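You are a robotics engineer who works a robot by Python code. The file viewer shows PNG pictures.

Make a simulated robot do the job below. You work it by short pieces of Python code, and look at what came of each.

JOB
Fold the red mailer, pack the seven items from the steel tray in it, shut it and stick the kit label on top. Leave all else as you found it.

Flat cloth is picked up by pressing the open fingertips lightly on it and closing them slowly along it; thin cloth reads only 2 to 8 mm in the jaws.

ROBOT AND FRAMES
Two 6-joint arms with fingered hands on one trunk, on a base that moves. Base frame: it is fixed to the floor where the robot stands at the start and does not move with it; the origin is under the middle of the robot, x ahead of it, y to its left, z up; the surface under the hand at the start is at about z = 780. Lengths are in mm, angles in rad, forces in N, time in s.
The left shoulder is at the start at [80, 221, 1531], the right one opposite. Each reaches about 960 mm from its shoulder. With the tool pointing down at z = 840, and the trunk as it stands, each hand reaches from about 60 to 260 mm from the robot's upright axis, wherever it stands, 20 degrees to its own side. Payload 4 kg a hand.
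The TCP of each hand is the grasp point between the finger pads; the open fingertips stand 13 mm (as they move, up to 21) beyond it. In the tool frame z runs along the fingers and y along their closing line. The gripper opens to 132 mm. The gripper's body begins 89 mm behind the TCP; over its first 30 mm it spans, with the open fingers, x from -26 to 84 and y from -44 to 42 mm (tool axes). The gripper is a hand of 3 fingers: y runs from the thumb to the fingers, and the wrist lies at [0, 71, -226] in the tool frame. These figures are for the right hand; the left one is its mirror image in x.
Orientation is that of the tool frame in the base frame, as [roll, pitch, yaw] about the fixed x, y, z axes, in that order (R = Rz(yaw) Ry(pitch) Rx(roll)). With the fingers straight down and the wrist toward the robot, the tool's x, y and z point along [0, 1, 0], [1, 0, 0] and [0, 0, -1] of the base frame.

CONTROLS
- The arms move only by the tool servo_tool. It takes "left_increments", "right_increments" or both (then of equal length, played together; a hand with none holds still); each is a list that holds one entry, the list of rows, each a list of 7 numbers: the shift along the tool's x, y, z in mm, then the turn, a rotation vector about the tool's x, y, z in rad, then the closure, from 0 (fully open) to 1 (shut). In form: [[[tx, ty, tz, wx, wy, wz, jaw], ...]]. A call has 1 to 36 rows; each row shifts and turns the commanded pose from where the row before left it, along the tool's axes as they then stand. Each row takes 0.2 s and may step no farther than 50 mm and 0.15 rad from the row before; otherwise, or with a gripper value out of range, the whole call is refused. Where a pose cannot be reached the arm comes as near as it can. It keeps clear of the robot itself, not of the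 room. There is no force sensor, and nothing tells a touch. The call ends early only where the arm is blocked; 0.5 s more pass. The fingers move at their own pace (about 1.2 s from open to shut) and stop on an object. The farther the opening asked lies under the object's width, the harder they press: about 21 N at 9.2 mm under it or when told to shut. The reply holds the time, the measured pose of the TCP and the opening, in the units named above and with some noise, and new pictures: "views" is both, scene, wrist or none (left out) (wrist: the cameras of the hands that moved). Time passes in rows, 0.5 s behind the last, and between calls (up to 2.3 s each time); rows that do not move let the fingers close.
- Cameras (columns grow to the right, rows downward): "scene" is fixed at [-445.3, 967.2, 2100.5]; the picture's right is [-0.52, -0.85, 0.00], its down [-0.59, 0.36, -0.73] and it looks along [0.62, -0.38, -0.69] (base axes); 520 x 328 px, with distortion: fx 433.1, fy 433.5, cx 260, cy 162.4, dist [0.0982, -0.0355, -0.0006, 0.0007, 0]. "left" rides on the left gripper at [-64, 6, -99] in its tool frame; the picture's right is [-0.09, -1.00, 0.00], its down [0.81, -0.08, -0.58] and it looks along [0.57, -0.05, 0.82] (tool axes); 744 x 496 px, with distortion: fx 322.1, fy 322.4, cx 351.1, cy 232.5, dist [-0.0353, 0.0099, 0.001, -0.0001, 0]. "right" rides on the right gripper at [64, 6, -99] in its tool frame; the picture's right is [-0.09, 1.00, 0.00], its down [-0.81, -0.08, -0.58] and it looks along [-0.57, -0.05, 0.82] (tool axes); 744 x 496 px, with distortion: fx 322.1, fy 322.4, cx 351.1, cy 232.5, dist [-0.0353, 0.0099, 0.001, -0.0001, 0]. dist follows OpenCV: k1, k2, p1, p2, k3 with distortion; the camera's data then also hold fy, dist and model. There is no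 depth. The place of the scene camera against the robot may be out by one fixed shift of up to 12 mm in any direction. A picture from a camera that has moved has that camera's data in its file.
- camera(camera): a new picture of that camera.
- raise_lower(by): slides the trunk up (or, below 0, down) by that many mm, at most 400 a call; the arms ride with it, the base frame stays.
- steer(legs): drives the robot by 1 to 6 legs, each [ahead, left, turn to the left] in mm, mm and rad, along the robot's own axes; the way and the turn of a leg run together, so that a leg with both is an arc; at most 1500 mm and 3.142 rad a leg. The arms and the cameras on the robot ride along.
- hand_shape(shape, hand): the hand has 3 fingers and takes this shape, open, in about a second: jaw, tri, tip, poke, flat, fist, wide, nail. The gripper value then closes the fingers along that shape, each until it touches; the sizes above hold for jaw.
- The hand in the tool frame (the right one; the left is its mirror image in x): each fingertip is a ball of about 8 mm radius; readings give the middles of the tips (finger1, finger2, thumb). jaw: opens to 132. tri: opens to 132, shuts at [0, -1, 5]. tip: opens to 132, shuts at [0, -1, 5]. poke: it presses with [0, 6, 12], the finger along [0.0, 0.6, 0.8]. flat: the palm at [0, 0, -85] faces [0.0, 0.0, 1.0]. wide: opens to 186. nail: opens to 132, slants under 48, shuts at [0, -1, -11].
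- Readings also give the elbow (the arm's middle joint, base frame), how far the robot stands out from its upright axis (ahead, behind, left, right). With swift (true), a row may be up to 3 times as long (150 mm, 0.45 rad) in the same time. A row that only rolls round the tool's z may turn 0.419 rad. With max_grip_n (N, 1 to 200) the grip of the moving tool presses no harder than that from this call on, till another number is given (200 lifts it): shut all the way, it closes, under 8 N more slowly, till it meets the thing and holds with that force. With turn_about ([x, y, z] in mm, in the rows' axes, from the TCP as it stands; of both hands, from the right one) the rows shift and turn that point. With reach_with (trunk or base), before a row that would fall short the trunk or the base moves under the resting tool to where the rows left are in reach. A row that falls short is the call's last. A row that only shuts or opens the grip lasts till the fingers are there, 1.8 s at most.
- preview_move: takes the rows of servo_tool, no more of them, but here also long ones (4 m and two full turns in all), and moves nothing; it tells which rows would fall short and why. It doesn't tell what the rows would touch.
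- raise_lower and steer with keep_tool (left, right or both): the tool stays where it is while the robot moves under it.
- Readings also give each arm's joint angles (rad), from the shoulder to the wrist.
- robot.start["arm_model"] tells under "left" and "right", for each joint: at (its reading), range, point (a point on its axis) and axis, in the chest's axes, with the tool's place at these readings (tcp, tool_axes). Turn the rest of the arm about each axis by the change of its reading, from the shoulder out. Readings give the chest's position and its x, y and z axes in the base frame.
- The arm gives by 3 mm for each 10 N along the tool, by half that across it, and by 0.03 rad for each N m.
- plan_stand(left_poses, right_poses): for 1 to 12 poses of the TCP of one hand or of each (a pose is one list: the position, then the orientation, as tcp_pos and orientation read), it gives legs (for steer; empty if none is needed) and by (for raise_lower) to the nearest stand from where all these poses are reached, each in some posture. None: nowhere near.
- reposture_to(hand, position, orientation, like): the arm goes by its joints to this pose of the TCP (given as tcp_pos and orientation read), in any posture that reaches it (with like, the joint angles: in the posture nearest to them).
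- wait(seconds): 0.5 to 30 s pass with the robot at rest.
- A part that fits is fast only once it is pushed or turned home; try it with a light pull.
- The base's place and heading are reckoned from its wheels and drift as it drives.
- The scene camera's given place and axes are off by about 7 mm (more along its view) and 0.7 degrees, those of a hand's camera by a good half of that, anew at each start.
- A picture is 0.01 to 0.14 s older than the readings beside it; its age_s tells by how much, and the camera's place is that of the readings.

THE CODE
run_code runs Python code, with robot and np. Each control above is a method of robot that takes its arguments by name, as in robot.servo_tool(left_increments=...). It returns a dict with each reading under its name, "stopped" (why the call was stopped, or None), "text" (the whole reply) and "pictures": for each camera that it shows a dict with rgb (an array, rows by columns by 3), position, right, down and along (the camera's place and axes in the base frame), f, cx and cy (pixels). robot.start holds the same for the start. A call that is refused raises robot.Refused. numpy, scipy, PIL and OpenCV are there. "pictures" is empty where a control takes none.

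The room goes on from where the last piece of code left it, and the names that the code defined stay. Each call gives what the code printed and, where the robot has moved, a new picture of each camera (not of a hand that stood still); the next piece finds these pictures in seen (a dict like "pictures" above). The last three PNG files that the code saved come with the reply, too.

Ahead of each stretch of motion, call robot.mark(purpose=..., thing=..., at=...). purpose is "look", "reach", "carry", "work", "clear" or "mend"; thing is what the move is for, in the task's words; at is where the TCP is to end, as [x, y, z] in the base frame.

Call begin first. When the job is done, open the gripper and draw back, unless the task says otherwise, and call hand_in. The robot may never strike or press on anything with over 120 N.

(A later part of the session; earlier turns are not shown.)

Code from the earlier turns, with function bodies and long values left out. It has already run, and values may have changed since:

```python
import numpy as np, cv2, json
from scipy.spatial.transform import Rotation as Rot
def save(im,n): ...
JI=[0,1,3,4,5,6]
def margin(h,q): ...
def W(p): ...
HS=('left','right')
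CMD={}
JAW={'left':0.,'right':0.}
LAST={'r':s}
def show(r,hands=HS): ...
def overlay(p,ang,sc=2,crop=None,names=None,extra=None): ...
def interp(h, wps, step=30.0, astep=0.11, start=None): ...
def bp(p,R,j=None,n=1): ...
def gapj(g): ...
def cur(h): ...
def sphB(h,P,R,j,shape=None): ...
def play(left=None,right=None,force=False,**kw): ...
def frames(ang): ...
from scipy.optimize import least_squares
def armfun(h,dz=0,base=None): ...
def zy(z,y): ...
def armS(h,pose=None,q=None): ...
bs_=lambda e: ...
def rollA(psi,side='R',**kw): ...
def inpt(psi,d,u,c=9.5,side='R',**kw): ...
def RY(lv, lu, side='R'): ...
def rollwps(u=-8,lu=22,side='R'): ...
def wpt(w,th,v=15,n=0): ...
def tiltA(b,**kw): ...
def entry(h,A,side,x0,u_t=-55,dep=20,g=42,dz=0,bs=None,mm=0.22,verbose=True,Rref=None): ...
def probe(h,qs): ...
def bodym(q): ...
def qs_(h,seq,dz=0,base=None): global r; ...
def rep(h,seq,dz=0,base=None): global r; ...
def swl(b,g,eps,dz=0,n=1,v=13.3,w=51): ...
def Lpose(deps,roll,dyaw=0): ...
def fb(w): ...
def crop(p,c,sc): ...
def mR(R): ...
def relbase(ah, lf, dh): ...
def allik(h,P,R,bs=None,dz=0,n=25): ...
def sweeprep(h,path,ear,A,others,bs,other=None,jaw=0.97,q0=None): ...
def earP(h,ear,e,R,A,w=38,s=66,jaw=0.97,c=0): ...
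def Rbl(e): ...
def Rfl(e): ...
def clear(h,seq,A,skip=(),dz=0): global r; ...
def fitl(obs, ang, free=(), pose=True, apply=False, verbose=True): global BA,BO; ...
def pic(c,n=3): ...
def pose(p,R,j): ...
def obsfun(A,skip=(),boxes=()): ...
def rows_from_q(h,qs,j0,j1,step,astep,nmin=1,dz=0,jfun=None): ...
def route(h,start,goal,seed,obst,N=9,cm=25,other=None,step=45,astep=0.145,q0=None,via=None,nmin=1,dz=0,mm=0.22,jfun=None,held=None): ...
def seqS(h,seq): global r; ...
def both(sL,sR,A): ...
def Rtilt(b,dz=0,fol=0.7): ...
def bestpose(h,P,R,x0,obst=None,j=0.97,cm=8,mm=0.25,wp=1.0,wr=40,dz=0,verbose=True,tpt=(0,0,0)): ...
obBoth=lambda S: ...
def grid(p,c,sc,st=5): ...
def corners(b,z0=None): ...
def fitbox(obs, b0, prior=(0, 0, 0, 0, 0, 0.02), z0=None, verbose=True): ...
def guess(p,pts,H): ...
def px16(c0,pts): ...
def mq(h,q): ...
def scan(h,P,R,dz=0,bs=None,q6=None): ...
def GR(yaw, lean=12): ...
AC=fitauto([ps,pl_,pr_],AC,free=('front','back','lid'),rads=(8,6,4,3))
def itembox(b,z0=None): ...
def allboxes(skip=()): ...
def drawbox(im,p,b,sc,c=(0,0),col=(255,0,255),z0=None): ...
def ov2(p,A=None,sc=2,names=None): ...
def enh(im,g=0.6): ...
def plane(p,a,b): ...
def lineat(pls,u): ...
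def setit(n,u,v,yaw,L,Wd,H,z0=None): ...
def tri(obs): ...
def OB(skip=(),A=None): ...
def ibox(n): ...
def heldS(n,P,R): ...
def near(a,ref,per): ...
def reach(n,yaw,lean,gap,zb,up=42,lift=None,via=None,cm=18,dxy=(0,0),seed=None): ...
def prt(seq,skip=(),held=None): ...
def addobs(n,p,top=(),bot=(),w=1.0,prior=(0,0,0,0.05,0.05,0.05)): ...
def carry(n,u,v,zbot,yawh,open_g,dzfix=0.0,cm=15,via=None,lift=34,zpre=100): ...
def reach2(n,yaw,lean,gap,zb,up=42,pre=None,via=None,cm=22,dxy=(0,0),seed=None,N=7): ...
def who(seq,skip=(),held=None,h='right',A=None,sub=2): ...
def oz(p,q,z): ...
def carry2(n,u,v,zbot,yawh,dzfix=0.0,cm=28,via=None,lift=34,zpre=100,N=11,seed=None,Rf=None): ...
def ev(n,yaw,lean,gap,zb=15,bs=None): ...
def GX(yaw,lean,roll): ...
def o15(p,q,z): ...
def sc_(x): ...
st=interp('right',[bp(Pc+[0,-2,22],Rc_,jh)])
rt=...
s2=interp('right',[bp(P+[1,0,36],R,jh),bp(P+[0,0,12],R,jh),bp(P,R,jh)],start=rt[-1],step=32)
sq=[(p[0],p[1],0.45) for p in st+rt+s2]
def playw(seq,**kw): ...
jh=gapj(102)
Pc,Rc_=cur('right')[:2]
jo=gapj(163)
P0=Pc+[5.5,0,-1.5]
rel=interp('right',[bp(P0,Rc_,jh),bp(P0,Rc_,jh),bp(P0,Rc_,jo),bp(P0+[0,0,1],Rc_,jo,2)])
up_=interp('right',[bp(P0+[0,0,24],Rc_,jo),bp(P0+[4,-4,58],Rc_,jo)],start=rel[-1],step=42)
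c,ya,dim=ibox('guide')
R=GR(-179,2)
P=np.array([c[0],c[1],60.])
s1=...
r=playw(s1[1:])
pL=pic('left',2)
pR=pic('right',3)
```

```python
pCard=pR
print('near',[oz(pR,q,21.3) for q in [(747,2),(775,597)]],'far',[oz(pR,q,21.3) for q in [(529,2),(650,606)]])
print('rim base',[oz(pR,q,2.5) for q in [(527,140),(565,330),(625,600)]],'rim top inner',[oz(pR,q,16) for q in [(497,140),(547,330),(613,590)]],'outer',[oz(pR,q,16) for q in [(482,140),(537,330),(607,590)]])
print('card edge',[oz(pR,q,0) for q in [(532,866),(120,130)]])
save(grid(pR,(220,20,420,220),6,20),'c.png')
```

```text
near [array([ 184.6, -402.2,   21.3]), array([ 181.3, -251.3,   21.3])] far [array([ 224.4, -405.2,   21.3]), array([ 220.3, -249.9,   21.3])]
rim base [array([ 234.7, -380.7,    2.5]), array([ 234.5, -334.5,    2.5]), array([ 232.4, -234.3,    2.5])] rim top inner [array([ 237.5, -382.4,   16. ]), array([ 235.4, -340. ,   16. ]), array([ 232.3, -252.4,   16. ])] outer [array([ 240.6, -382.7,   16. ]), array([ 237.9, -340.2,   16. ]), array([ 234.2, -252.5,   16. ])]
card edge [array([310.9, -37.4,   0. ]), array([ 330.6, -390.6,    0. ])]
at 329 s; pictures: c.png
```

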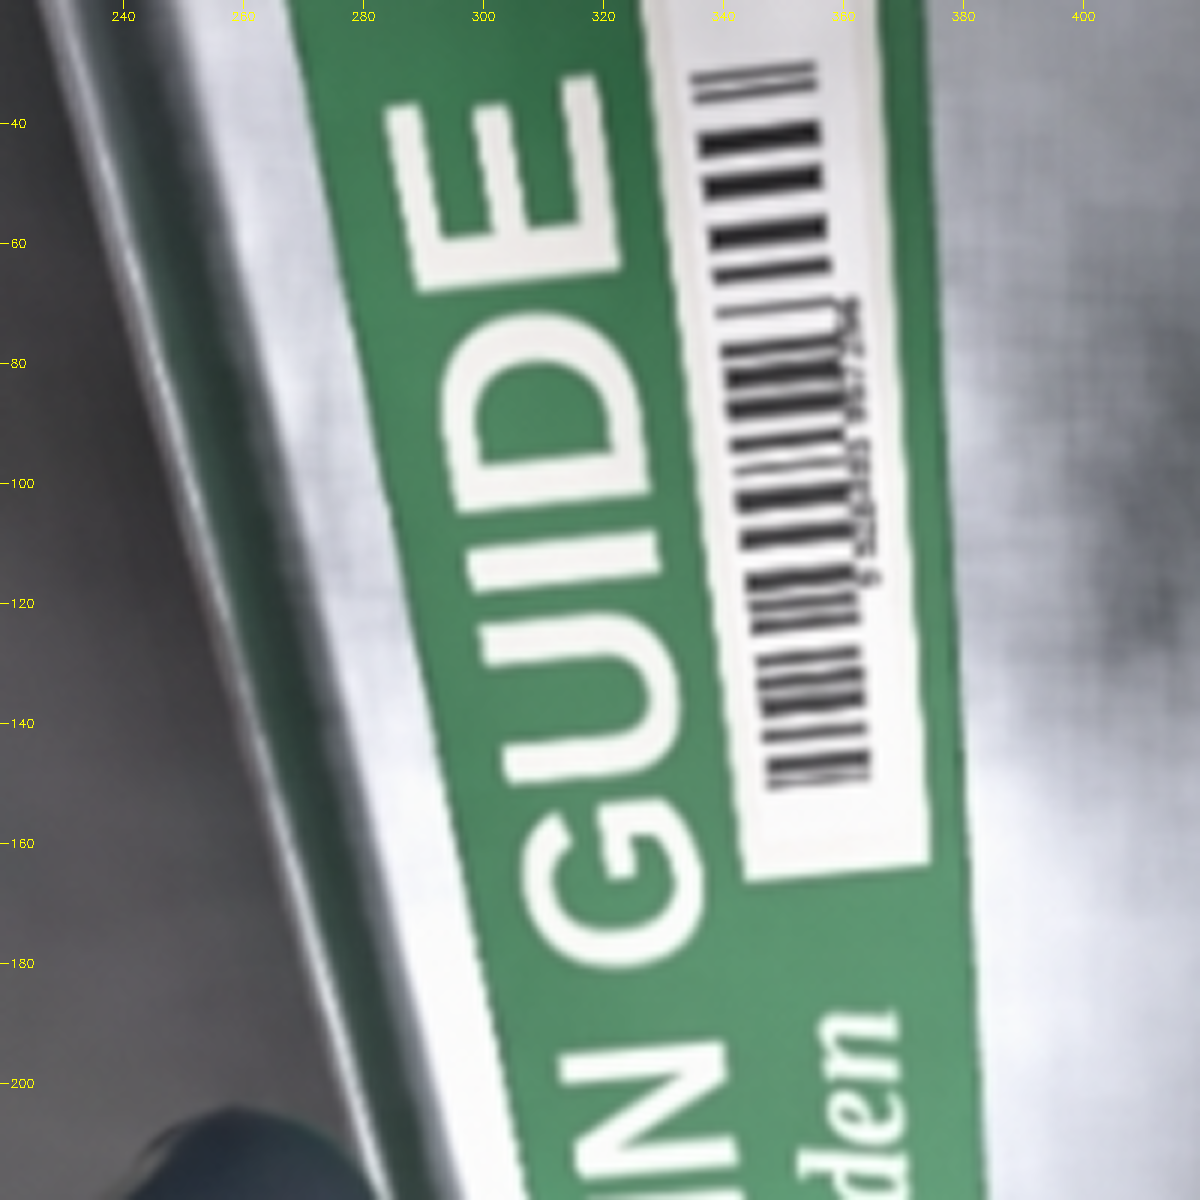

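```python
setit('guide',202.7,-330.5,-88.6,159,39.3,18.8,2.5)
Pc,Rc_=cur('right')[:2];j=JAW['right'];th=np.array([234.4,-332.4,57.1])
sq=interp('right',[bp(Pc+np.array([u,-331,z])-th,Rc_,j) for u,z in[(231,38),(230.3,27.5),(229,24),(227,21),(224.5,18),(223.5,16.5)]])
r=playw(sq)
pR=pic('right',2);save(ov2(pR,None,2),'c.png')
```

```text
right rows 6 min margin 0.29 at 0 end 0.32 q [ 0.28  0.49  0.    0.84  0.26 -0.67  2.68]
t 331.0 stopped None chest [172.9, 87.3, 1455.1] base [171.4, 84.9, 0.368]
right box [ 188.2 -331.6   20.3] err [ 0.3 -1.2  0.9] rerr [ 0.005  0.005 -0.001] gap 54.1 marg [1.58 1.63 0.84 2.6  1.32 0.32]
   tips tool [[11.8, 34.4, 5.1], [-11.6, 35.4, 5.5], [0.2, -36.4, 5.0]] box [[154.0, -344.1, 15.6], [152.6, -320.8, 14.6], [224.6, -331.4, 15.2]]
at 331 s; pictures: scene, right, c.png
```

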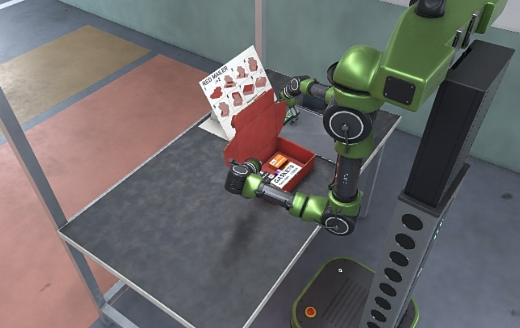

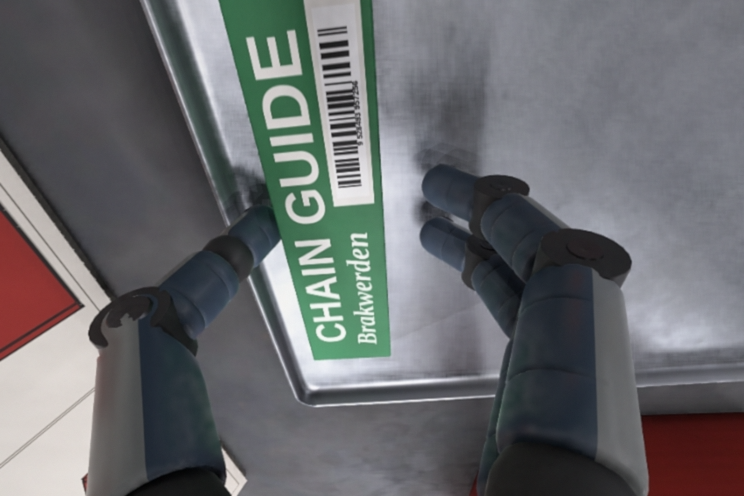

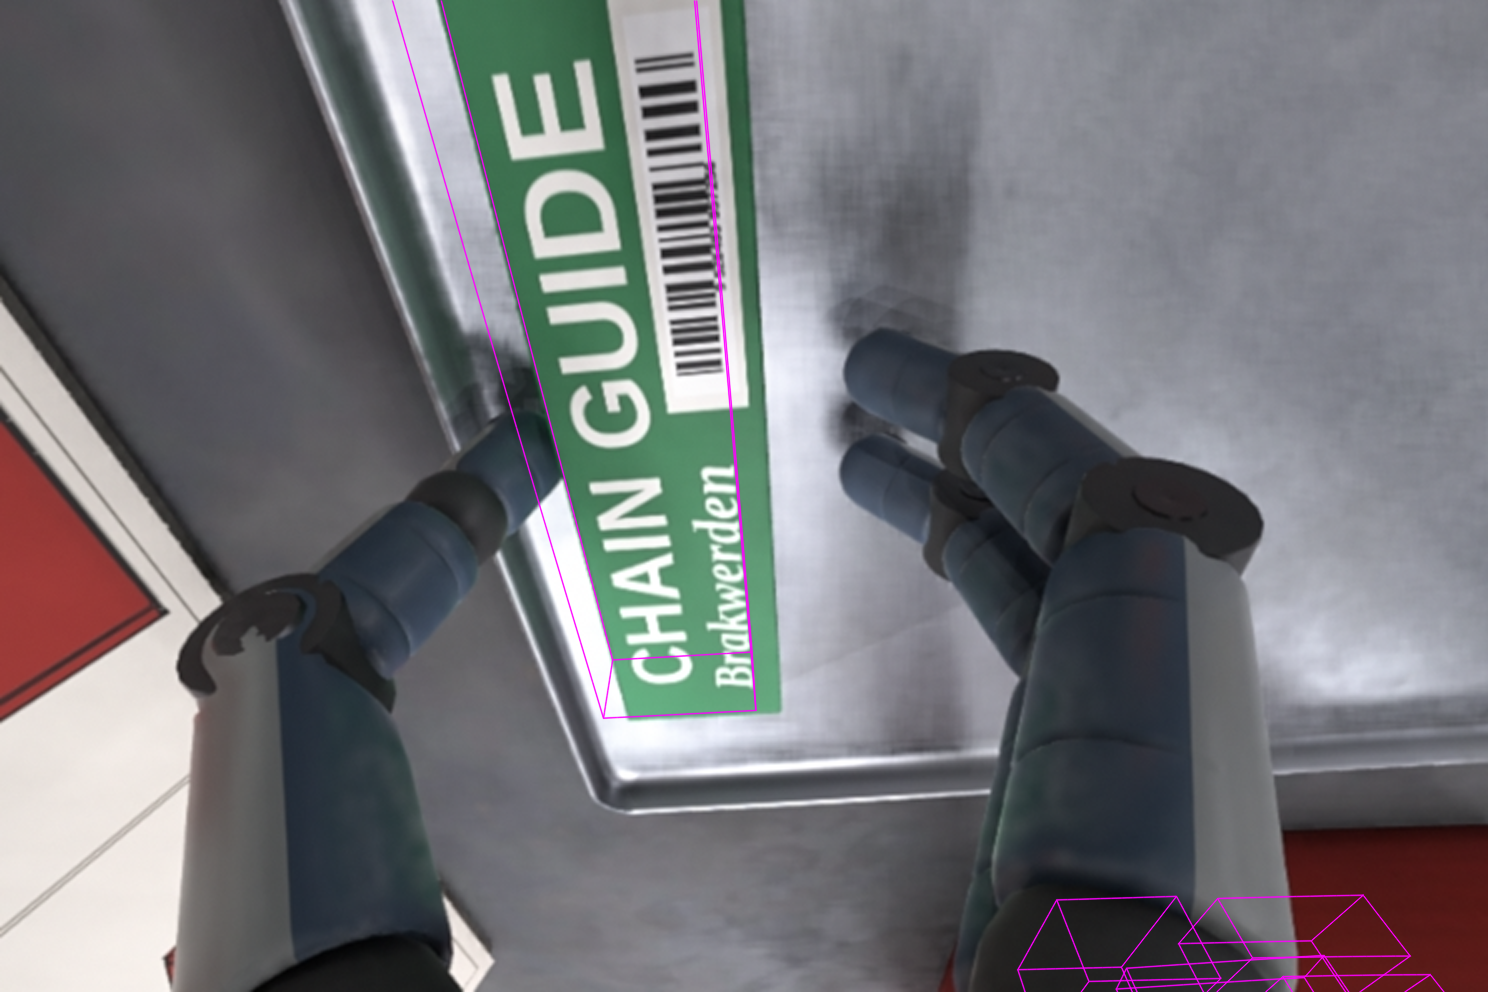

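```python
Pc,Rc_=cur('right')[:2]
r=playw([pose(Pc,Rc_,1.0)],max_grip_n=14)
pR0=pic('right',2);save(crop(pR0,(0,0,744,496),2),'c.png')
```

```text
right rows 1 min margin 0.32 at 0 end 0.32 q [ 0.28  0.49  0.    0.84  0.26 -0.67  2.68]
t 332.9 stopped None chest [173.1, 87.3, 1455.1] base [171.4, 84.9, 0.368]
right box [ 187.9 -331.8   20.1] err [-0.1 -1.4  0.7] rerr [ 0.004  0.006 -0.001] gap 35.0 marg [1.58 1.62 0.85 2.6  1.32 0.32]
   tips tool [[11.2, 18.8, 5.1], [-11.1, 19.1, 4.6], [0.2, -33.2, 4.0]] box [[169.2, -343.5, 15.4], [168.6, -321.2, 15.2], [221.0, -331.6, 16.0]]
at 333 s; pictures: scene, right, c.png
```

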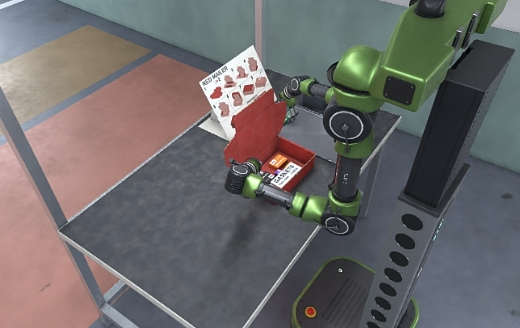

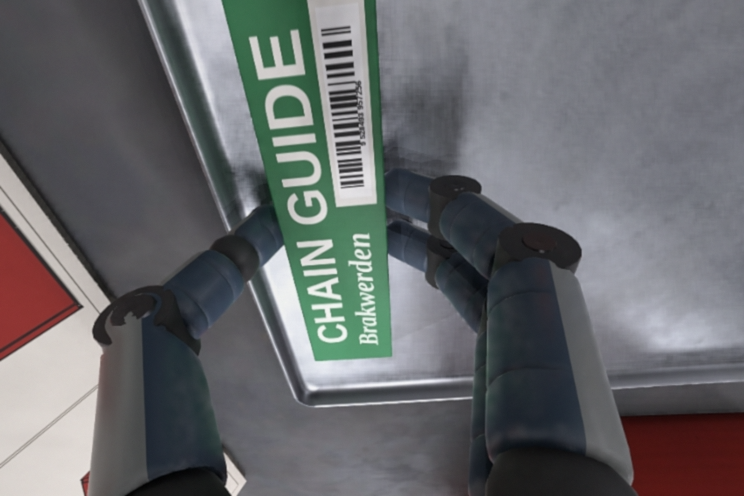

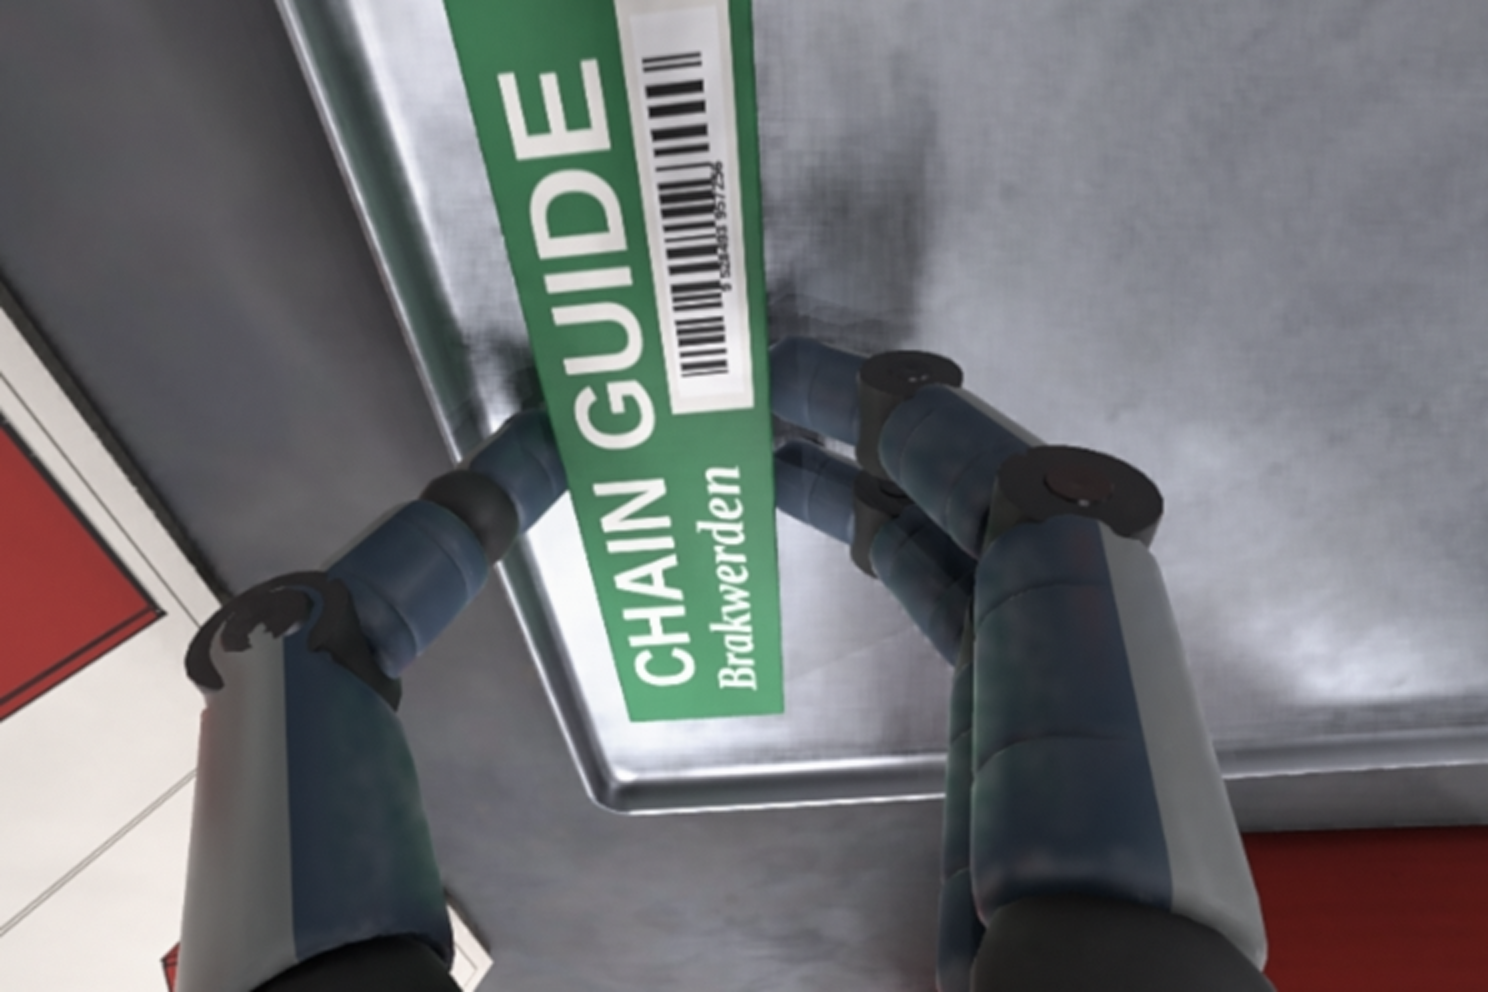

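```python
C=np.array([oz(pR0,q,21.3) for q in [(446,2),(751,2),(784,713),(631,721)]]);e=C[0]+C[1]-C[2]-C[3];print(C,np.degrees(np.arctan2(e[1],e[0])))
yg=np.degrees(np.arctan2(e[1],e[0]));cc=(C[2]+C[3])[:2]/2+79.7*e[:2]/np.linalg.norm(e[:2]);print(cc)
setit('guide',*cc,yg,159.5,39.3,18.8,2.5)
s1,s2,P,R,new=carry2('guide',3,57,38.8,-90.5,via=[(110,-310,85),(20,-230,120),(-10,-90,135)],zpre=100,cm=28,N=14,lift=34)
print(P,new)
```

```text
[[ 216.5 -401.4   21.3]
 [ 176.9 -398.2   21.3]
 [ 173.4 -250.4   21.3]
 [ 212.8 -249.4   21.3]] -88.62424840383386
[ 195.014 -329.577]
right 18 rows; margin 0.27 (row 1, joint 5) body 0.51 (row 5) low 9
(188,-330,29|48 rim-held) (188,-330,53|50 rim-held) (150,-311,65|47 rim-held) (112,-292,79|47 flapR-held) (76,-271,94|23 flapR-held) (45,-243,110|27 flapR-th20) (25,-208,121|22 flapR-th20) (14,-175,128|28 outR-held) (5,-144,133|26 flapR-held) (-1,-114,135|26 flapR-held) (-5,-85,135|27 outR-held) (-8,-55,133|27 lid-held) (-10,-23,129|28 lid-held) (-9,11,124|27 lid-held) (5,50,117|15 lid-held) (5,50,92|13 back-held) (5,50,68|9 seal-th00) (5,50,56|-2 seal-th00)
[ 5.035 49.785 55.7  ] ('guide', 3, 57, np.float64(-0.12424840383386027), np.float64(159.5), np.float64(39.3), np.float64(18.8), 38.8)
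at 333 s; pictures: none, as the robot has not moved
```

```python
robot.mark(purpose='carry',thing='chain guide',at=W(P).round().tolist())
r=playw(s1+s2);setit(*new)
pL=pic('left',2);pR=pic('right',2);pS=pic('scene',3)
save(ov2(pL,AC,1.5),'b.png');save(ov2(pR,AC,1.5),'c.png');save(overlay(pS,AC,5,crop=(180,50,400,220)),'a.png')
```

```text
right rows 18 min margin 0.27 at 1 end 0.68 q [-0.38  0.11  0.    1.5   0.65 -1.33  1.88]
t 337.0 stopped None chest [172.3, 88.2, 1455.2] base [171.3, 84.8, 0.368]
right box [ 5.5 52.2 58.9] err [0.5 2.4 3.2] rerr [ 0.002  0.006 -0.   ] gap 34.5 marg [1.49 1.26 1.05 2.21 0.67 1.11]
   tips tool [[11.2, 18.8, 5.1], [-11.8, 20.2, 5.5], [0.2, -33.2, 4.0]] box [[16.7, 33.3, 54.1], [-6.3, 32.1, 53.0], [6.1, 85.4, 55.0]]
at 337 s; pictures: scene, right, b.png, c.png, a.png
```

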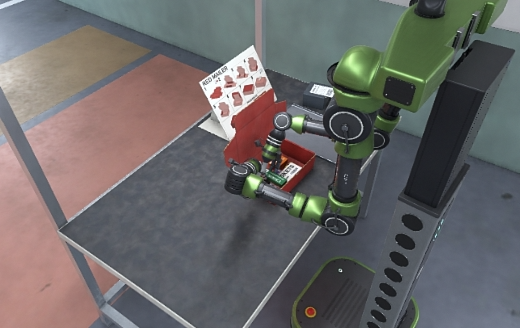

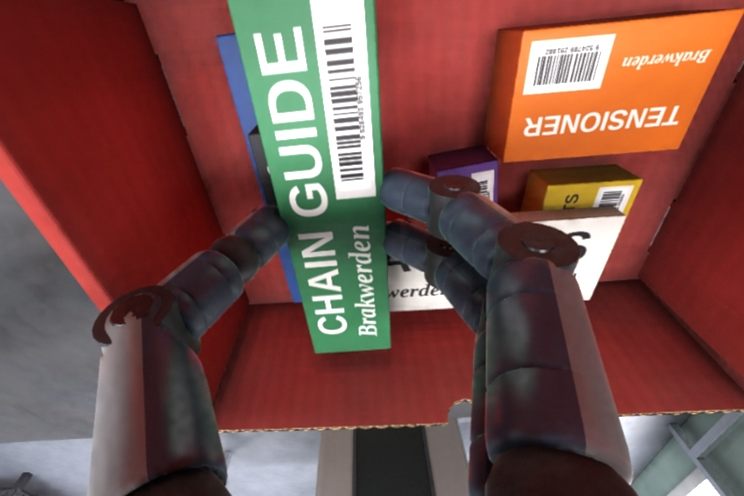

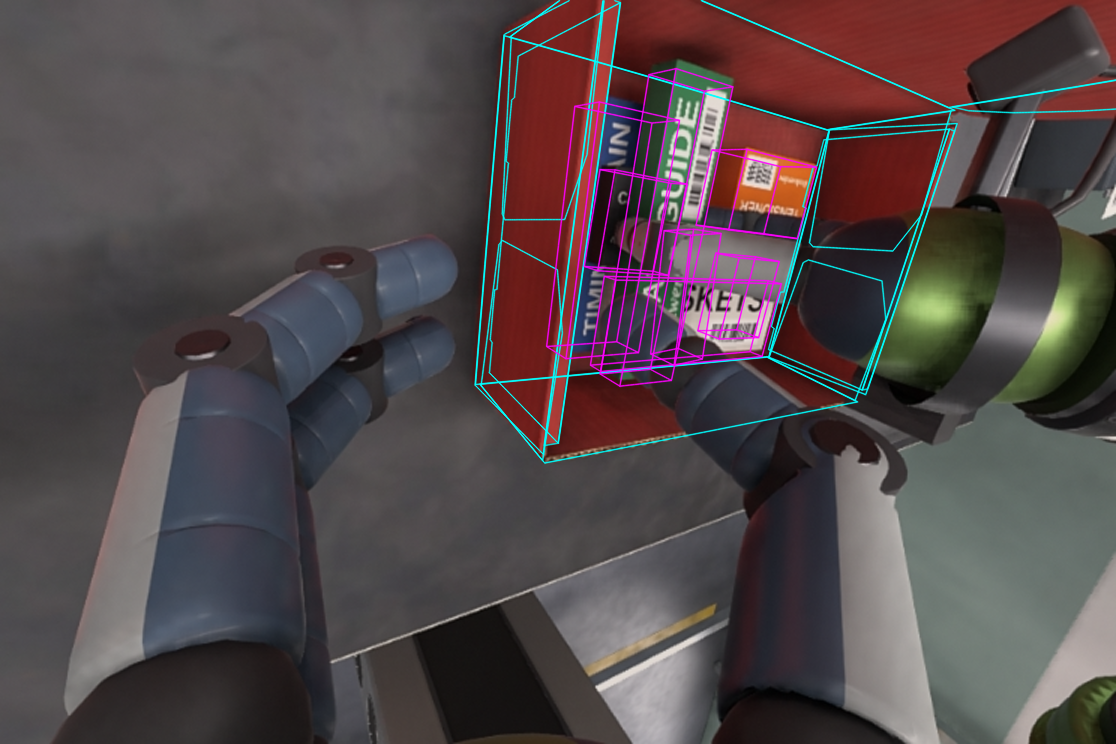

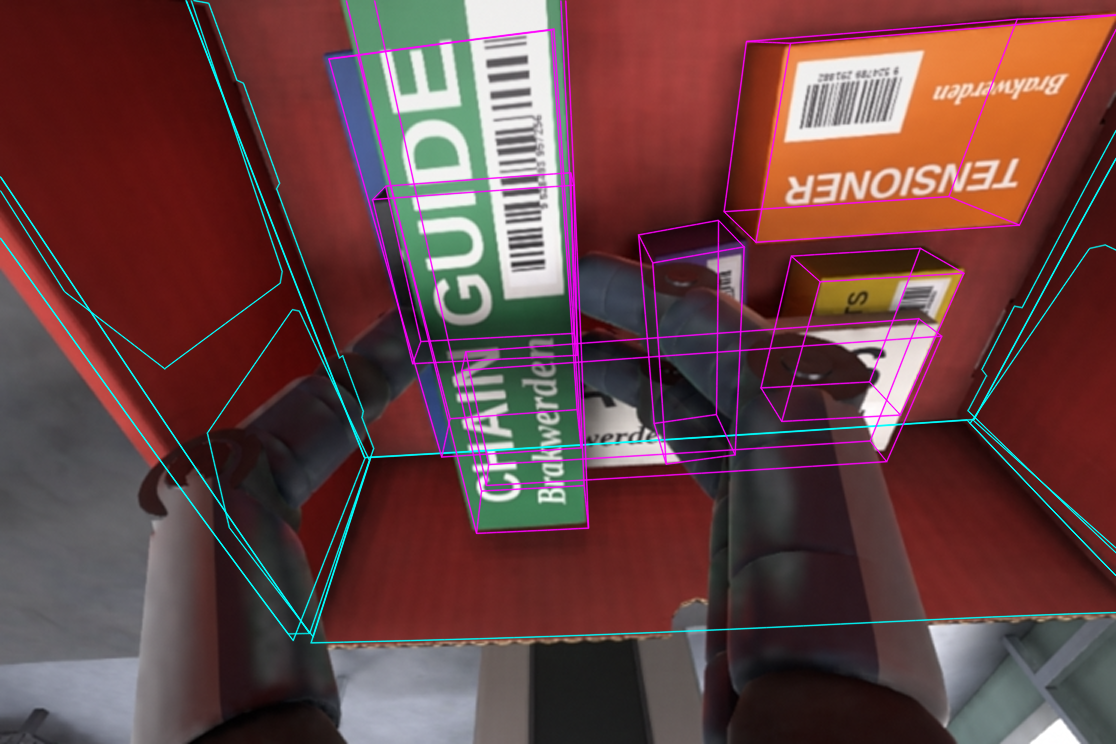

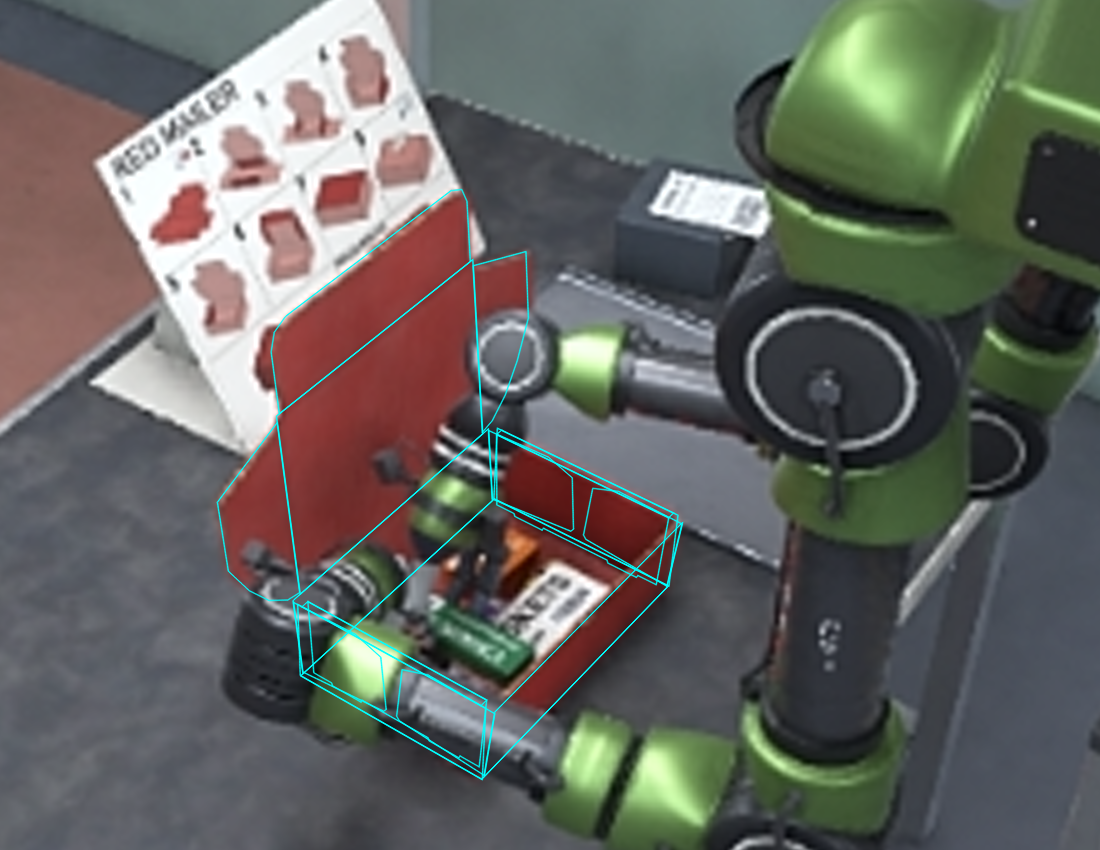

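```python
def AA(phi,lid,tuck=0,**k): return dict(AC,flapL=phi,flapR=phi,lid=lid,tuck=tuck,**k)
def flapF(h,A,a,d):
    n='flapL' if h=='left' else 'flapR';sg=1 if h=='left' else -1
    R,t=frames(A)[n];P=R@np.array([174.5+a,sg*(127.5+d),0])+t
    return P,R@np.array([1,0,0]),R@np.array([0,sg,0]),-R[:,2]   # point, e_a, e_d, outer normal
def flapplan(h,states,a,d,dz,x0,psi0=None,bs=None,piv=24,tw=5,cm=10,mm=0.22,fo=1,verbose=True,wpsi=150):
    f,inv=armfun(h,dz,bs);n_='flapL' if h=='left' else 'flapR';K=len(states)
    FF=[flapF(h,A,a,d) for A in states];OO=[obsfun(A,skip=(n_,)) for A in states];cache={}
    def one(i,q):
        k=(i,q.tobytes())
        if k not in cache:
            P,R,qq,FA=f(q);p,ea,ed,n=FF[i];nt=R.T@(n*fo);m=margin(h,qq);m[2]=min(m[2],qq[3]-0.35)
            S=np.r_[sphB(h,P,R,0.98,'jaw'),FA]
            pv=np.degrees(np.arctan2(nt[2],nt[1]));t_=np.degrees(np.arcsin(nt[0]));psi=np.arctan2(-R[:,2]@ea,-R[:,2]@ed)
            o=np.r_[(P+R[:,2]*4.6-p)*5,max(0,abs(pv)-piv)*8,pv*0.2,max(0,abs(t_)-tw)*8,t_*0.6,np.minimum(0,m-mm)*400,min(0,bodym(qq)-0.17)*400,np.minimum(0,OO[i](S)-cm)*3]
            cache[k]=(o,psi,pv,t_,P,R,qq,OO[i](S).min())
        return cache[k]
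    def res(x):
        Q=x.reshape(K,6);L=[one(i,Q[i]) for i in range(K)];ps=np.array([l[1] for l in L])
        return np.concatenate([l[0] for l in L]+[(np.diff(Q,axis=0)*40).ravel(),np.diff(ps)*wpsi,[0 if psi0 is None else (ps[0]-np.radians(psi0))*60]])
    so=least_squares(res,np.tile(x0,K) if np.ndim(x0)==1 else np.ravel(x0),max_nfev=60);Q=so.x.reshape(K,6);L=[one(i,Q[i]) for i in range(K)]
    if verbose:
        print(h,'dz',dz,'cost %.0f'%so.cost)
        for i,l in enumerate(L): print('  ',states[i]['flapL'],states[i]['lid'],'P',l[4].round(),'err %.1f'%(np.linalg.norm(l[0][:3])/5),'z',l[5][:,2].round(2),'y',l[5][:,1].round(2),'psi %.0f piv %.0f tw %.0f'%(np.degrees(l[1]),l[2],l[3]),'q',Q[i].round(2),'m %.2f cl %.0f'%(mq(h,l[6]),l[7]))
    return Q,L,so.cost
ST=[AA(0,0),AA(30,0),AA(60,0),AA(94,3),AA(94,22),AA(94,44)]
import time
t0=time.time()
for dz in (0,-120):
    Q,L,c_=flapplan('right',ST,120,55,dz,np.array([0.2,0.3,1.2,0.5,-1.3,0.5]))
    print(time.time()-t0)
```

```text
right dz 0 cost 13737
   0 0 P [ 112. -183.  200.] err 4.5 z [ 0.55  0.81 -0.2 ] y [ 0.83 -0.53  0.15] psi 10 piv 35 tw -6 q [ 0.47  0.35  1.1   1.2  -2.1  -0.29] m -0.09 cl 37
   30 0 P [  82. -177.  205.] err 0.5 z [ 0.8   0.56 -0.21] y [ 0.59 -0.81  0.06] psi 9 piv 25 tw -3 q [ 0.5   0.02  1.53  1.36 -1.82  0.02] m 0.19 cl 41
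   60 0 P [  61. -157.  207.] err 0.1 z [ 0.86  0.45 -0.23] y [ 0.46 -0.89 -0.  ] psi 8 piv 3 tw -2 q [ 0.46 -0.14  1.7   1.39 -1.64  0.13] m 0.28 cl 44
   94 3 P [  47. -125.  205.] err 0.4 z [ 0.92  0.34 -0.19] y [ 0.34 -0.94 -0.06] psi 9 piv -24 tw -1 q [ 0.34 -0.27  1.77  1.48 -1.39  0.12] m 0.16 cl 39
   94 22 P [  10. -124.  181.] err 0.5 z [0.99 0.15 0.05] y [ 0.15 -0.98 -0.1 ] psi 14 piv -12 tw 5 q [ 0.25 -0.39  1.62  1.85 -1.17 -0.38] m 0.16 cl 40
   94 44 P [ -21. -124.  141.] err 0.5 z [0.94 0.17 0.3 ] y [ 0.16 -0.99  0.05] psi 21 piv -14 tw -1 q [ 0.31 -0.3   1.25  1.95 -1.39 -0.92] m 0.17 cl 9
17.78948140144348
right dz -120 cost 14242
   0 0 P [ 110. -183.  203.] err 4.2 z [0.63 0.74 0.24] y [ 0.75 -0.51 -0.42] psi -22 piv 37 tw 6 q [ 0.46  0.26  1.17  2.03 -2.05  0.28] m -0.04 cl 37
   30 0 P [  81. -178.  203.] err 0.1 z [0.81 0.55 0.21] y [ 0.58 -0.77 -0.26] psi -18 piv 24 tw 4 q [ 0.49  0.    1.55  1.91 -1.79  0.13] m 0.22 cl 42
   60 0 P [  61. -155.  205.] err 0.9 z [0.98 0.16 0.13] y [ 0.18 -0.96 -0.19] psi -14 piv 20 tw 5 q [ 0.32 -0.32  1.92  1.8  -1.19  0.01] m 0.14 cl 41
   94 3 P [  47. -124.  204.] err 0.2 z [0.99 0.16 0.07] y [ 0.16 -0.98 -0.07] psi -6 piv -13 tw 5 q [ 0.22 -0.39  2.04  1.64 -1.08  0.05] m 0.20 cl 42
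   94 22 P [  10. -124.  181.] err 0.1 z [0.98 0.08 0.18] y [ 0.09 -0.99 -0.06] psi 6 piv -9 tw 4 q [ 0.18 -0.49  1.96  1.85 -1.01 -0.31] m 0.17 cl 34
   94 44 P [ -22. -124.  142.] err 1.6 z [0.94 0.05 0.33] y [ 0.05 -1.    0.02] psi 20 piv -7 tw -2 q [ 0.18 -0.5   1.77  2.03 -1.09 -0.73] m 0.17 cl 8
28.60951542854309
at 337 s; pictures: none, as the robot has not moved
```

```python
for dz,x0 in ((0,[0.3,0.1,1.5,0.5,-1.0,2.5]),(0,[0.3,0.1,1.5,1.0,-1.0,-2.5]),(0,[0.3,0.1,1.5,-0.5,-1.0,-2.0]),(0,[0.3,0.1,1.5,-1.5,1.0,0.])):
    Q,L,c_=flapplan('right',ST,120,55,dz,np.array(x0),fo=-1)
```

```text
right dz 0 cost 5130
   0 0 P [ 111. -186.  201.] err 1.1 z [ 0.41  0.91 -0.1 ] y [-0.91  0.4  -0.1 ] psi 4 piv -25 tw -8 q [ 0.49  0.07  1.35  1.66 -0.95  2.83] m 0.17 cl 40
   30 0 P [  81. -178.  205.] err 0.4 z [ 0.8   0.58 -0.15] y [-0.6   0.8  -0.08] psi 5 piv -24 tw -6 q [ 0.29 -0.29  1.75  1.75 -0.23  2.78] m 0.21 cl 40
   60 0 P [  61. -157.  207.] err 0.1 z [ 0.89  0.36 -0.29] y [-0.4   0.91 -0.08] psi 12 piv -8 tw -5 q [-0.01 -0.4   1.94  2.    0.36  2.5 ] m 0.51 cl 42
   94 3 P [  47. -125.  206.] err 0.2 z [ 0.86  0.32 -0.4 ] y [-0.32  0.95  0.07] psi 23 piv 22 tw -5 q [-0.2  -0.4   2.04  2.22  0.73  2.37] m 0.52 cl 42
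   94 22 P [  10. -125.  183.] err 0.0 z [ 0.86  0.35 -0.37] y [-0.32  0.94  0.13] psi 41 piv 23 tw -3 q [-0.2  -0.5   2.03  2.15  0.65  2.54] m 0.46 cl 40
   94 44 P [ -21. -126.  144.] err 0.7 z [ 0.87  0.39 -0.3 ] y [-0.31  0.91  0.29] psi 59 piv 25 tw 5 q [-0.17 -0.56  1.93  2.1   0.52  2.79] m 0.21 cl 34
right dz 0 cost 2972
   0 0 P [ 111. -182.  206.] err 1.6 z [ 0.33  0.27 -0.91] y [-0.92  0.31 -0.24] psi 73 piv -25 tw 10 q [ 0.12  0.    1.95  0.13 -0.96 -2.86] m 0.14 cl 30
   30 0 P [  84. -176.  209.] err 0.0 z [ 0.14  0.22 -0.97] y [-0.86  0.52 -0.  ] psi 72 piv -5 tw -0 q [ 0.03  0.08  1.96 -0.15 -1.32 -2.55] m 0.45 cl 35
   60 0 P [  64. -156.  210.] err 0.0 z [ 0.09  0.3  -0.95] y [-0.57  0.8   0.2 ] psi 72 piv 10 tw -3 q [-0.02  0.12  1.95 -0.3  -1.61 -2.14] m 0.40 cl 36
   94 3 P [  50. -126.  208.] err 0.1 z [ 0.25  0.39 -0.89] y [-0.13  0.92  0.37] psi 73 piv 24 tw -5 q [-0.07  0.07  2.   -0.33 -1.79 -1.6 ] m 0.22 cl 35
   94 22 P [  12. -125.  185.] err 0.1 z [ 0.48  0.37 -0.8 ] y [-0.16  0.93  0.33] psi 77 piv 22 tw -2 q [-0.12 -0.21  2.15 -0.38 -1.47 -1.39] m 0.42 cl 34
   94 44 P [ -20. -126.  145.] err 0.2 z [ 0.68  0.4  -0.61] y [-0.18  0.9   0.39] psi 82 piv 24 tw 5 q [-0.12 -0.46  2.11 -0.43 -1.   -1.06] m 0.46 cl 31
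right dz 0 cost 2972
   0 0 P [ 111. -182.  206.] err 1.6 z [ 0.33  0.27 -0.91] y [-0.92  0.31 -0.24] psi 73 piv -25 tw 10 q [ 0.12  0.    1.95  0.13 -0.96 -2.86] m 0.14 cl 30
   30 0 P [  84. -176.  209.] err 0.0 z [ 0.14  0.22 -0.97] y [-0.86  0.52 -0.  ] psi 72 piv -5 tw -0 q [ 0.03  0.08  1.96 -0.15 -1.32 -2.55] m 0.45 cl 35
   60 0 P [  64. -156.  210.] err 0.0 z [ 0.09  0.3  -0.95] y [-0.57  0.8   0.2 ] psi 72 piv 10 tw -3 q [-0.02  0.12  1.95 -0.3  -1.61 -2.14] m 0.40 cl 36
   94 3 P [  50. -126.  208.] err 0.1 z [ 0.25  0.39 -0.89] y [-0.13  0.92  0.37] psi 73 piv 24 tw -5 q [-0.07  0.07  2.   -0.33 -1.79 -1.6 ] m 0.22 cl 35
   94 22 P [  12. -125.  185.] err 0.1 z [ 0.48  0.37 -0.8 ] y [-0.16  0.93  0.33] psi 77 piv 22 tw -2 q [-0.12 -0.21  2.15 -0.38 -1.47 -1.39] m 0.42 cl 34
   94 44 P [ -20. -126.  145.] err 0.2 z [ 0.68  0.4  -0.61] y [-0.18  0.9   0.39] psi 82 piv 24 tw 5 q [-0.12 -0.46  2.11 -0.43 -1.   -1.06] m 0.46 cl 31
right dz 0 cost 3235
   0 0 P [ 110. -187.  202.] err 0.1 z [ 0.4   0.91 -0.14] y [-0.91  0.41  0.09] psi 6 piv -24 tw 2 q [ 0.49  0.06  1.43 -1.72  0.93  0.  ] m 0.48 cl 40
   30 0 P [  82. -179.  205.] err 0.0 z [ 0.56  0.81 -0.15] y [-0.82  0.57  0.03] psi 6 piv -5 tw -2 q [ 0.46 -0.13  1.64 -1.71  0.72 -0.01] m 0.29 cl 43
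   60 0 P [  62. -158.  207.] err 0.6 z [ 0.68  0.72 -0.16] y [-0.73  0.68  0.  ] psi 5 piv 16 tw -5 q [ 0.36 -0.28  1.78 -1.7   0.47 -0.02] m 0.14 cl 42
   94 3 P [  47. -126.  205.] err 0.4 z [ 0.92  0.35 -0.16] y [-0.36  0.93 -0.03] psi 8 piv 25 tw -5 q [-0.17 -0.43  1.88 -1.57 -0.51 -0.07] m 0.67 cl 41
   94 22 P [  10. -125.  182.] err 0.1 z [ 0.97  0.25 -0.06] y [-0.25  0.97  0.04] psi 20 piv 18 tw 0 q [-0.36 -0.48  1.78 -1.72 -0.82  0.29] m 0.62 cl 19
   94 44 P [ -23. -125.  141.] err 1.9 z [0.98 0.18 0.1 ] y [-0.19  0.97  0.11] psi 33 piv 14 tw 5 q [-0.52 -0.44  1.53 -1.84 -1.1   0.7 ] m 0.66 cl 4
at 337 s; pictures: none, as the robot has not moved
```

```python
def flapR_(h,A,psi,piv,tw=0,a=120,d=55):
    p,ea,ed,n=flapF(h,A,a,d);z0=-(ed*np.cos(np.radians(psi))+ea*np.sin(np.radians(psi)))
    R=zy(z0,n)@Rot.from_rotvec([np.radians(-piv),0,0]).as_matrix()@Rot.from_rotvec([0,0,np.radians(tw)]).as_matrix()
    return p-4.6*R[:,2],R
for h in ('right','left'):
  for dz in (0,100,-100):
    out=[]
    for psi in (0,15,30,45):
        row=[]
        for piv in (35,42,50):
            P,R=flapR_(h,AA(0,0),psi,piv);f,inv=armfun(h,dz)
            q,e=inv(P,R,[0.4,0.2,0,1.3,1.2*(1 if h=='right' else -1),-1.8,0]);row.append('%.2f'%(mq(h,q) if e<2e-3 else -e))
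        out.append('psi%d '%psi+'/'.join(row))
    print(h,dz,' '.join(out),R[:,2].round(2),R[:,1].round(2),q.round(2))
```

```text
right 0 psi0 -0.16/-0.02/0.12 psi15 -0.14/-0.01/0.13 psi30 -0.15/-0.02/0.12 psi45 -0.18/-0.04/0.11 [ 0.72  0.45 -0.53] [ 0.69 -0.54  0.48] [ 0.36  0.11  0.    1.71  0.81 -1.9  -0.01]
right 100 psi0 -0.11/-0.04/0.18 psi15 0.07/0.13/0.24 psi30 0.07/0.16/0.28 psi45 0.08/0.18/0.31 [ 0.72  0.45 -0.53] [ 0.69 -0.54  0.48] [ 0.36  0.11  0.    1.42  0.77 -1.69 -0.22]
right -100 psi0 -0.19/-0.04/0.11 psi15 -0.24/-0.10/0.05 psi30 -0.32/-0.18/-0.01 psi45 -0.43/-0.28/-0.10 [ 0.72  0.45 -0.53] [ 0.69 -0.54  0.48] [ 0.37  0.18  0.    1.92  0.91 -2.01  0.23]
left 0 psi0 0.03/0.16/0.31 psi15 0.04/0.16/0.31 psi30 0.02/0.14/0.29 psi45 -0.03/0.09/0.25 [ 0.72 -0.45 -0.53] [0.69 0.54 0.48] [ 0.15  0.05  0.    1.78  0.8  -1.76  0.15]
left 100 psi0 -0.03/0.21/0.33 psi15 0.16/0.26/0.40 psi30 0.18/0.29/0.44 psi45 0.18/0.30/0.45 [ 0.72 -0.45 -0.53] [0.69 0.54 0.48] [ 0.15  0.05  0.    1.5   0.78 -1.55 -0.06]
left -100 psi0 0.03/0.15/0.30 psi15 -0.03/0.09/0.24 psi30 -0.13/0.01/0.15 psi45 -0.26/-0.11/0.05 [ 0.72 -0.45 -0.53] [0.69 0.54 0.48] [ 0.15  0.13  0.    1.99  0.86 -1.96  0.37]
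at 337 s; pictures: none, as the robot has not moved
```

```python
print(LAST['r']['text'][:1500]);print([k for k in robot.start if 'trunk' in k or 'lift' in k or 'chest' in k],robot.start.get('chest position'))
def flapseq(h,path,a=112,d=56): return [flapR_(h,AA(phi,lid),psi,piv,0,a,d) for phi,lid,psi,piv in path]
path=[(0,0,36,41),(25,0,36,27),(50,0,36,11),(75,1,36,-6),(94,3,36,-20),(94,24,42,-20),(94,46,50,-20)]
for dz in (80,110,140):
  for h in ('right','left'):
    f,inv=armfun(h,dz);q=[0.4,0.2,0,1.3,1.0,-1.7,0];o=[]
    for (P,R),st in zip(flapseq(h,path),path):
        q,e=inv(P,R,q);S=np.r_[sphB(h,P,R,0.98,'jaw'),f(q[JI])[3]];cl=obsfun(AA(*st[:2]),skip=('flapL','flapR'))(S).min()
        o.append('%.2f/%.2f|%d'%(mq(h,q) if e<2e-3 else -e-1,bodym(q),cl))
    print(h,dz,' '.join(o),q.round(2),P.round(),R[:,2].round(2))
```

```text
time_s: 337.0
left_tcp_pos: [545.9, 389.3, 928.3]
left_orientation: [-2.671, 0.255, -2.626]
left_finger_gap: 37.2
left_shape: jaw
left_fingertips: [[-12.1, 25.8, 5.2], [12.4, 26.9, 5.1], [0.5, -28.2, 4.1]]
left_joint angles: [0.262, -0.152, 0.0, 1.878, 1.189, -1.634, 1.433]
left_elbow: [151.9, 308.2, 1078.8]
right_tcp_pos: [614.4, 266.7, 838.9]
right_orientation: [-3.138, -0.03, 0.358]
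right_finger_gap: 34.5
right_shape: wide
right_fingertips: [[11.2, 18.8, 5.1], [-11.8, 20.2, 5.5], [0.2, -33.2, 4.0]]
right_joint angles: [-0.38, 0.105, 0.0, 1.52, 0.648, -1.342, 1.89]
right_elbow: [377.2, -39.8, 1085.6]
right joints allow a turn about the tool's z of: [0.873, -1.222]
trunk travel left (down, up): [-707.0, 133.0]
robot x, y, heading: [171.3, 84.8, 0.368]
stands out: [565.0, 290.0, 363.0, 313.0]
chest position: [172.3, 88.2, 1455.2]
chest axes: [[0.9329, 0.3602, -0.0019], [-0.3602, 0.9329, -0.0006], [0.0015, 0.0012, 1.0]]
['trunk travel left (down, up)', 'chest position', 'chest axes'] [5.9, -0.5, 1531.0]
right 80 0.12/0.65|41 0.19/0.50|42 0.30/0.39|40 0.33/0.33|38 0.31/0.31|36 0.12/0.12|36 0.17/0.17|23 [ 0.42 -0.25  0.    1.21  1.62 -1.43 -0.44] [ -19. -125.  132.] [ 0.94  0.3  -0.14]
left 80 0.25/0.74|41 0.36/0.68|42 0.50/0.72|40 0.73/0.81|38 0.84/0.86|36 0.76/0.76|36 0.81/0.81|23 [-0.03 -0.29  0.    1.24  1.91 -1.07 -0.52] [-19. 125. 132.] [ 0.94 -0.3  -0.14]
right 110 0.19/0.68|41 0.25/0.52|42 0.35/0.40|40 0.34/0.34|38 0.33/0.33|36 0.15/0.15|36 0.24/0.24|23 [ 0.42 -0.18  0.    1.03  1.63 -1.43 -0.55] [ -19. -125.  132.] [ 0.94  0.3  -0.14]
left 110 0.31/0.76|41 0.41/0.69|42 0.55/0.73|40 0.77/0.83|38 0.88/0.88|36 0.80/0.80|36 0.82/0.88|23 [-0.03 -0.22  0.    1.07  1.96 -1.1  -0.64] [-19. 125. 132.] [ 0.94 -0.3  -0.14]
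right 140 0.26/0.72|41 0.31/0.54|42 0.40/0.42|40 0.36/0.36|38 0.35/0.35|36 0.20/0.20|36 0.33/0.33|23 [ 0.42 -0.09  0.    0.8   1.65 -1.44 -0.69] [ -19. -125.  132.] [ 0.94  0.3  -0.14]
left 140 0.38/0.79|41 0.46/0.71|42 0.59/0.75|40 0.80/0.85|38 0.91/0.91|36 0.85/0.85|36 0.60/0.97|23 [-0.03 -0.13  0.    0.85  2.01 -1.16 -0.77] [-19. 125. 132.] [ 0.94 -0.3  -0.14]
at 337 s; pictures: none, as the robot has not moved
```

```python
WIDE={'left':False,'right':True}
def torows(h,seq,st=None):
    P,R=st or CMD[h];rows=[]
    for P2,R2,j in seq:
        if WIDE[h]: j=1-132*(1-j)/186
        rows.append([float(x) for x in np.r_[R.T@(P2-P),Rot.from_matrix(R.T@R2).as_rotvec(),np.clip(j,0,1)]]);P,R=P2,R2
    return rows
def trunk(by,**k):
    c0=np.array(LAST['r']['chest position']);r=robot.raise_lower(by=by,**k);d=r['chest position'][2]-c0[2];print('trunk moved',round(d,1),r['stopped'])
    for h in HS:
        if k.get('keep_tool') not in (h,'both'): CMD[h]=(CMD[h][0]+[0,0,by if abs(d-by)<4 else d],CMD[h][1])
    show(r);return r
Pc,Rc_=cur('right')[:2];jo=gapj(60)
robot.mark(purpose='clear',thing='chain guide',at=W(Pc+[0,0,120]).round().tolist())
r=play(right=interp('right',[bp(Pc+[0,1,0],Rc_,jo),bp(Pc+[-1,2,1],Rc_,jo,2)]),max_grip_n=200)
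print(r['right_finger_gap'])
if r['right_finger_gap']>52: r=trunk(120)
setit('guide',3,58.5,-0.3,159.5,39.3,18.8,38.5)
pL=pic('left',3);pR=pic('right',3);pS=pic('scene',4)
save(ov2(pL,AC,1.5),'b.png');save(ov2(pR,AC,1.5),'c.png');save(overlay(pS,AC,5,crop=(180,50,400,220)),'a.png')
```

```text
right rows 3 min margin 0.68 at 2 end 0.68 q [-0.38  0.11  0.    1.5   0.65 -1.33  1.88]
t 338.5 stopped None chest [172.2, 88.0, 1455.2] base [171.4, 84.9, 0.368]
right box [ 5.4 52.8 58.7] err [1.4 1.  2. ] rerr [ 0.002  0.006 -0.   ] gap 60.5 marg [1.49 1.26 1.05 2.21 0.67 1.11]
   tips tool [[12.2, 38.6, 5.7], [-12.3, 38.0, 5.8], [0.2, -40.0, 4.0]] box [[17.4, 14.1, 53.2], [-7.1, 14.9, 52.4], [6.1, 92.8, 54.9]]
60.5
trunk moved 119.7 None
t 340.7 stopped None chest [170.7, 87.8, 1574.9] base [171.4, 84.8, 0.368]
left box [-12.6 193.  268.7] err [ 0.8  1.4 -0.1] rerr [ 0.001  0.    -0.003] gap 37.2 marg [1.61 1.   0.69 1.67 0.37 1.57]
   tips tool [[-12.1, 25.8, 5.2], [12.4, 26.9, 5.1], [0.5, -28.2, 4.1]] box [[0.0, 215.7, 255.9], [-23.5, 213.2, 249.4], [-11.4, 165.9, 277.4]]
right box [  3.1  52.9 179.3] err [-0.9  1.1  2.6] rerr [ 0.002  0.006 -0.   ] gap 60.5 marg [1.48 1.25 1.05 2.21 0.67 1.11]
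   tips tool [[12.2, 38.6, 5.7], [-12.3, 38.0, 5.8], [0.2, -40.0, 4.0]] box [[15.1, 14.2, 173.8], [-9.4, 15.0, 173.0], [3.8, 92.9, 175.5]]
at 341 s; pictures: scene, right, left, b.png, c.png, a.png
```

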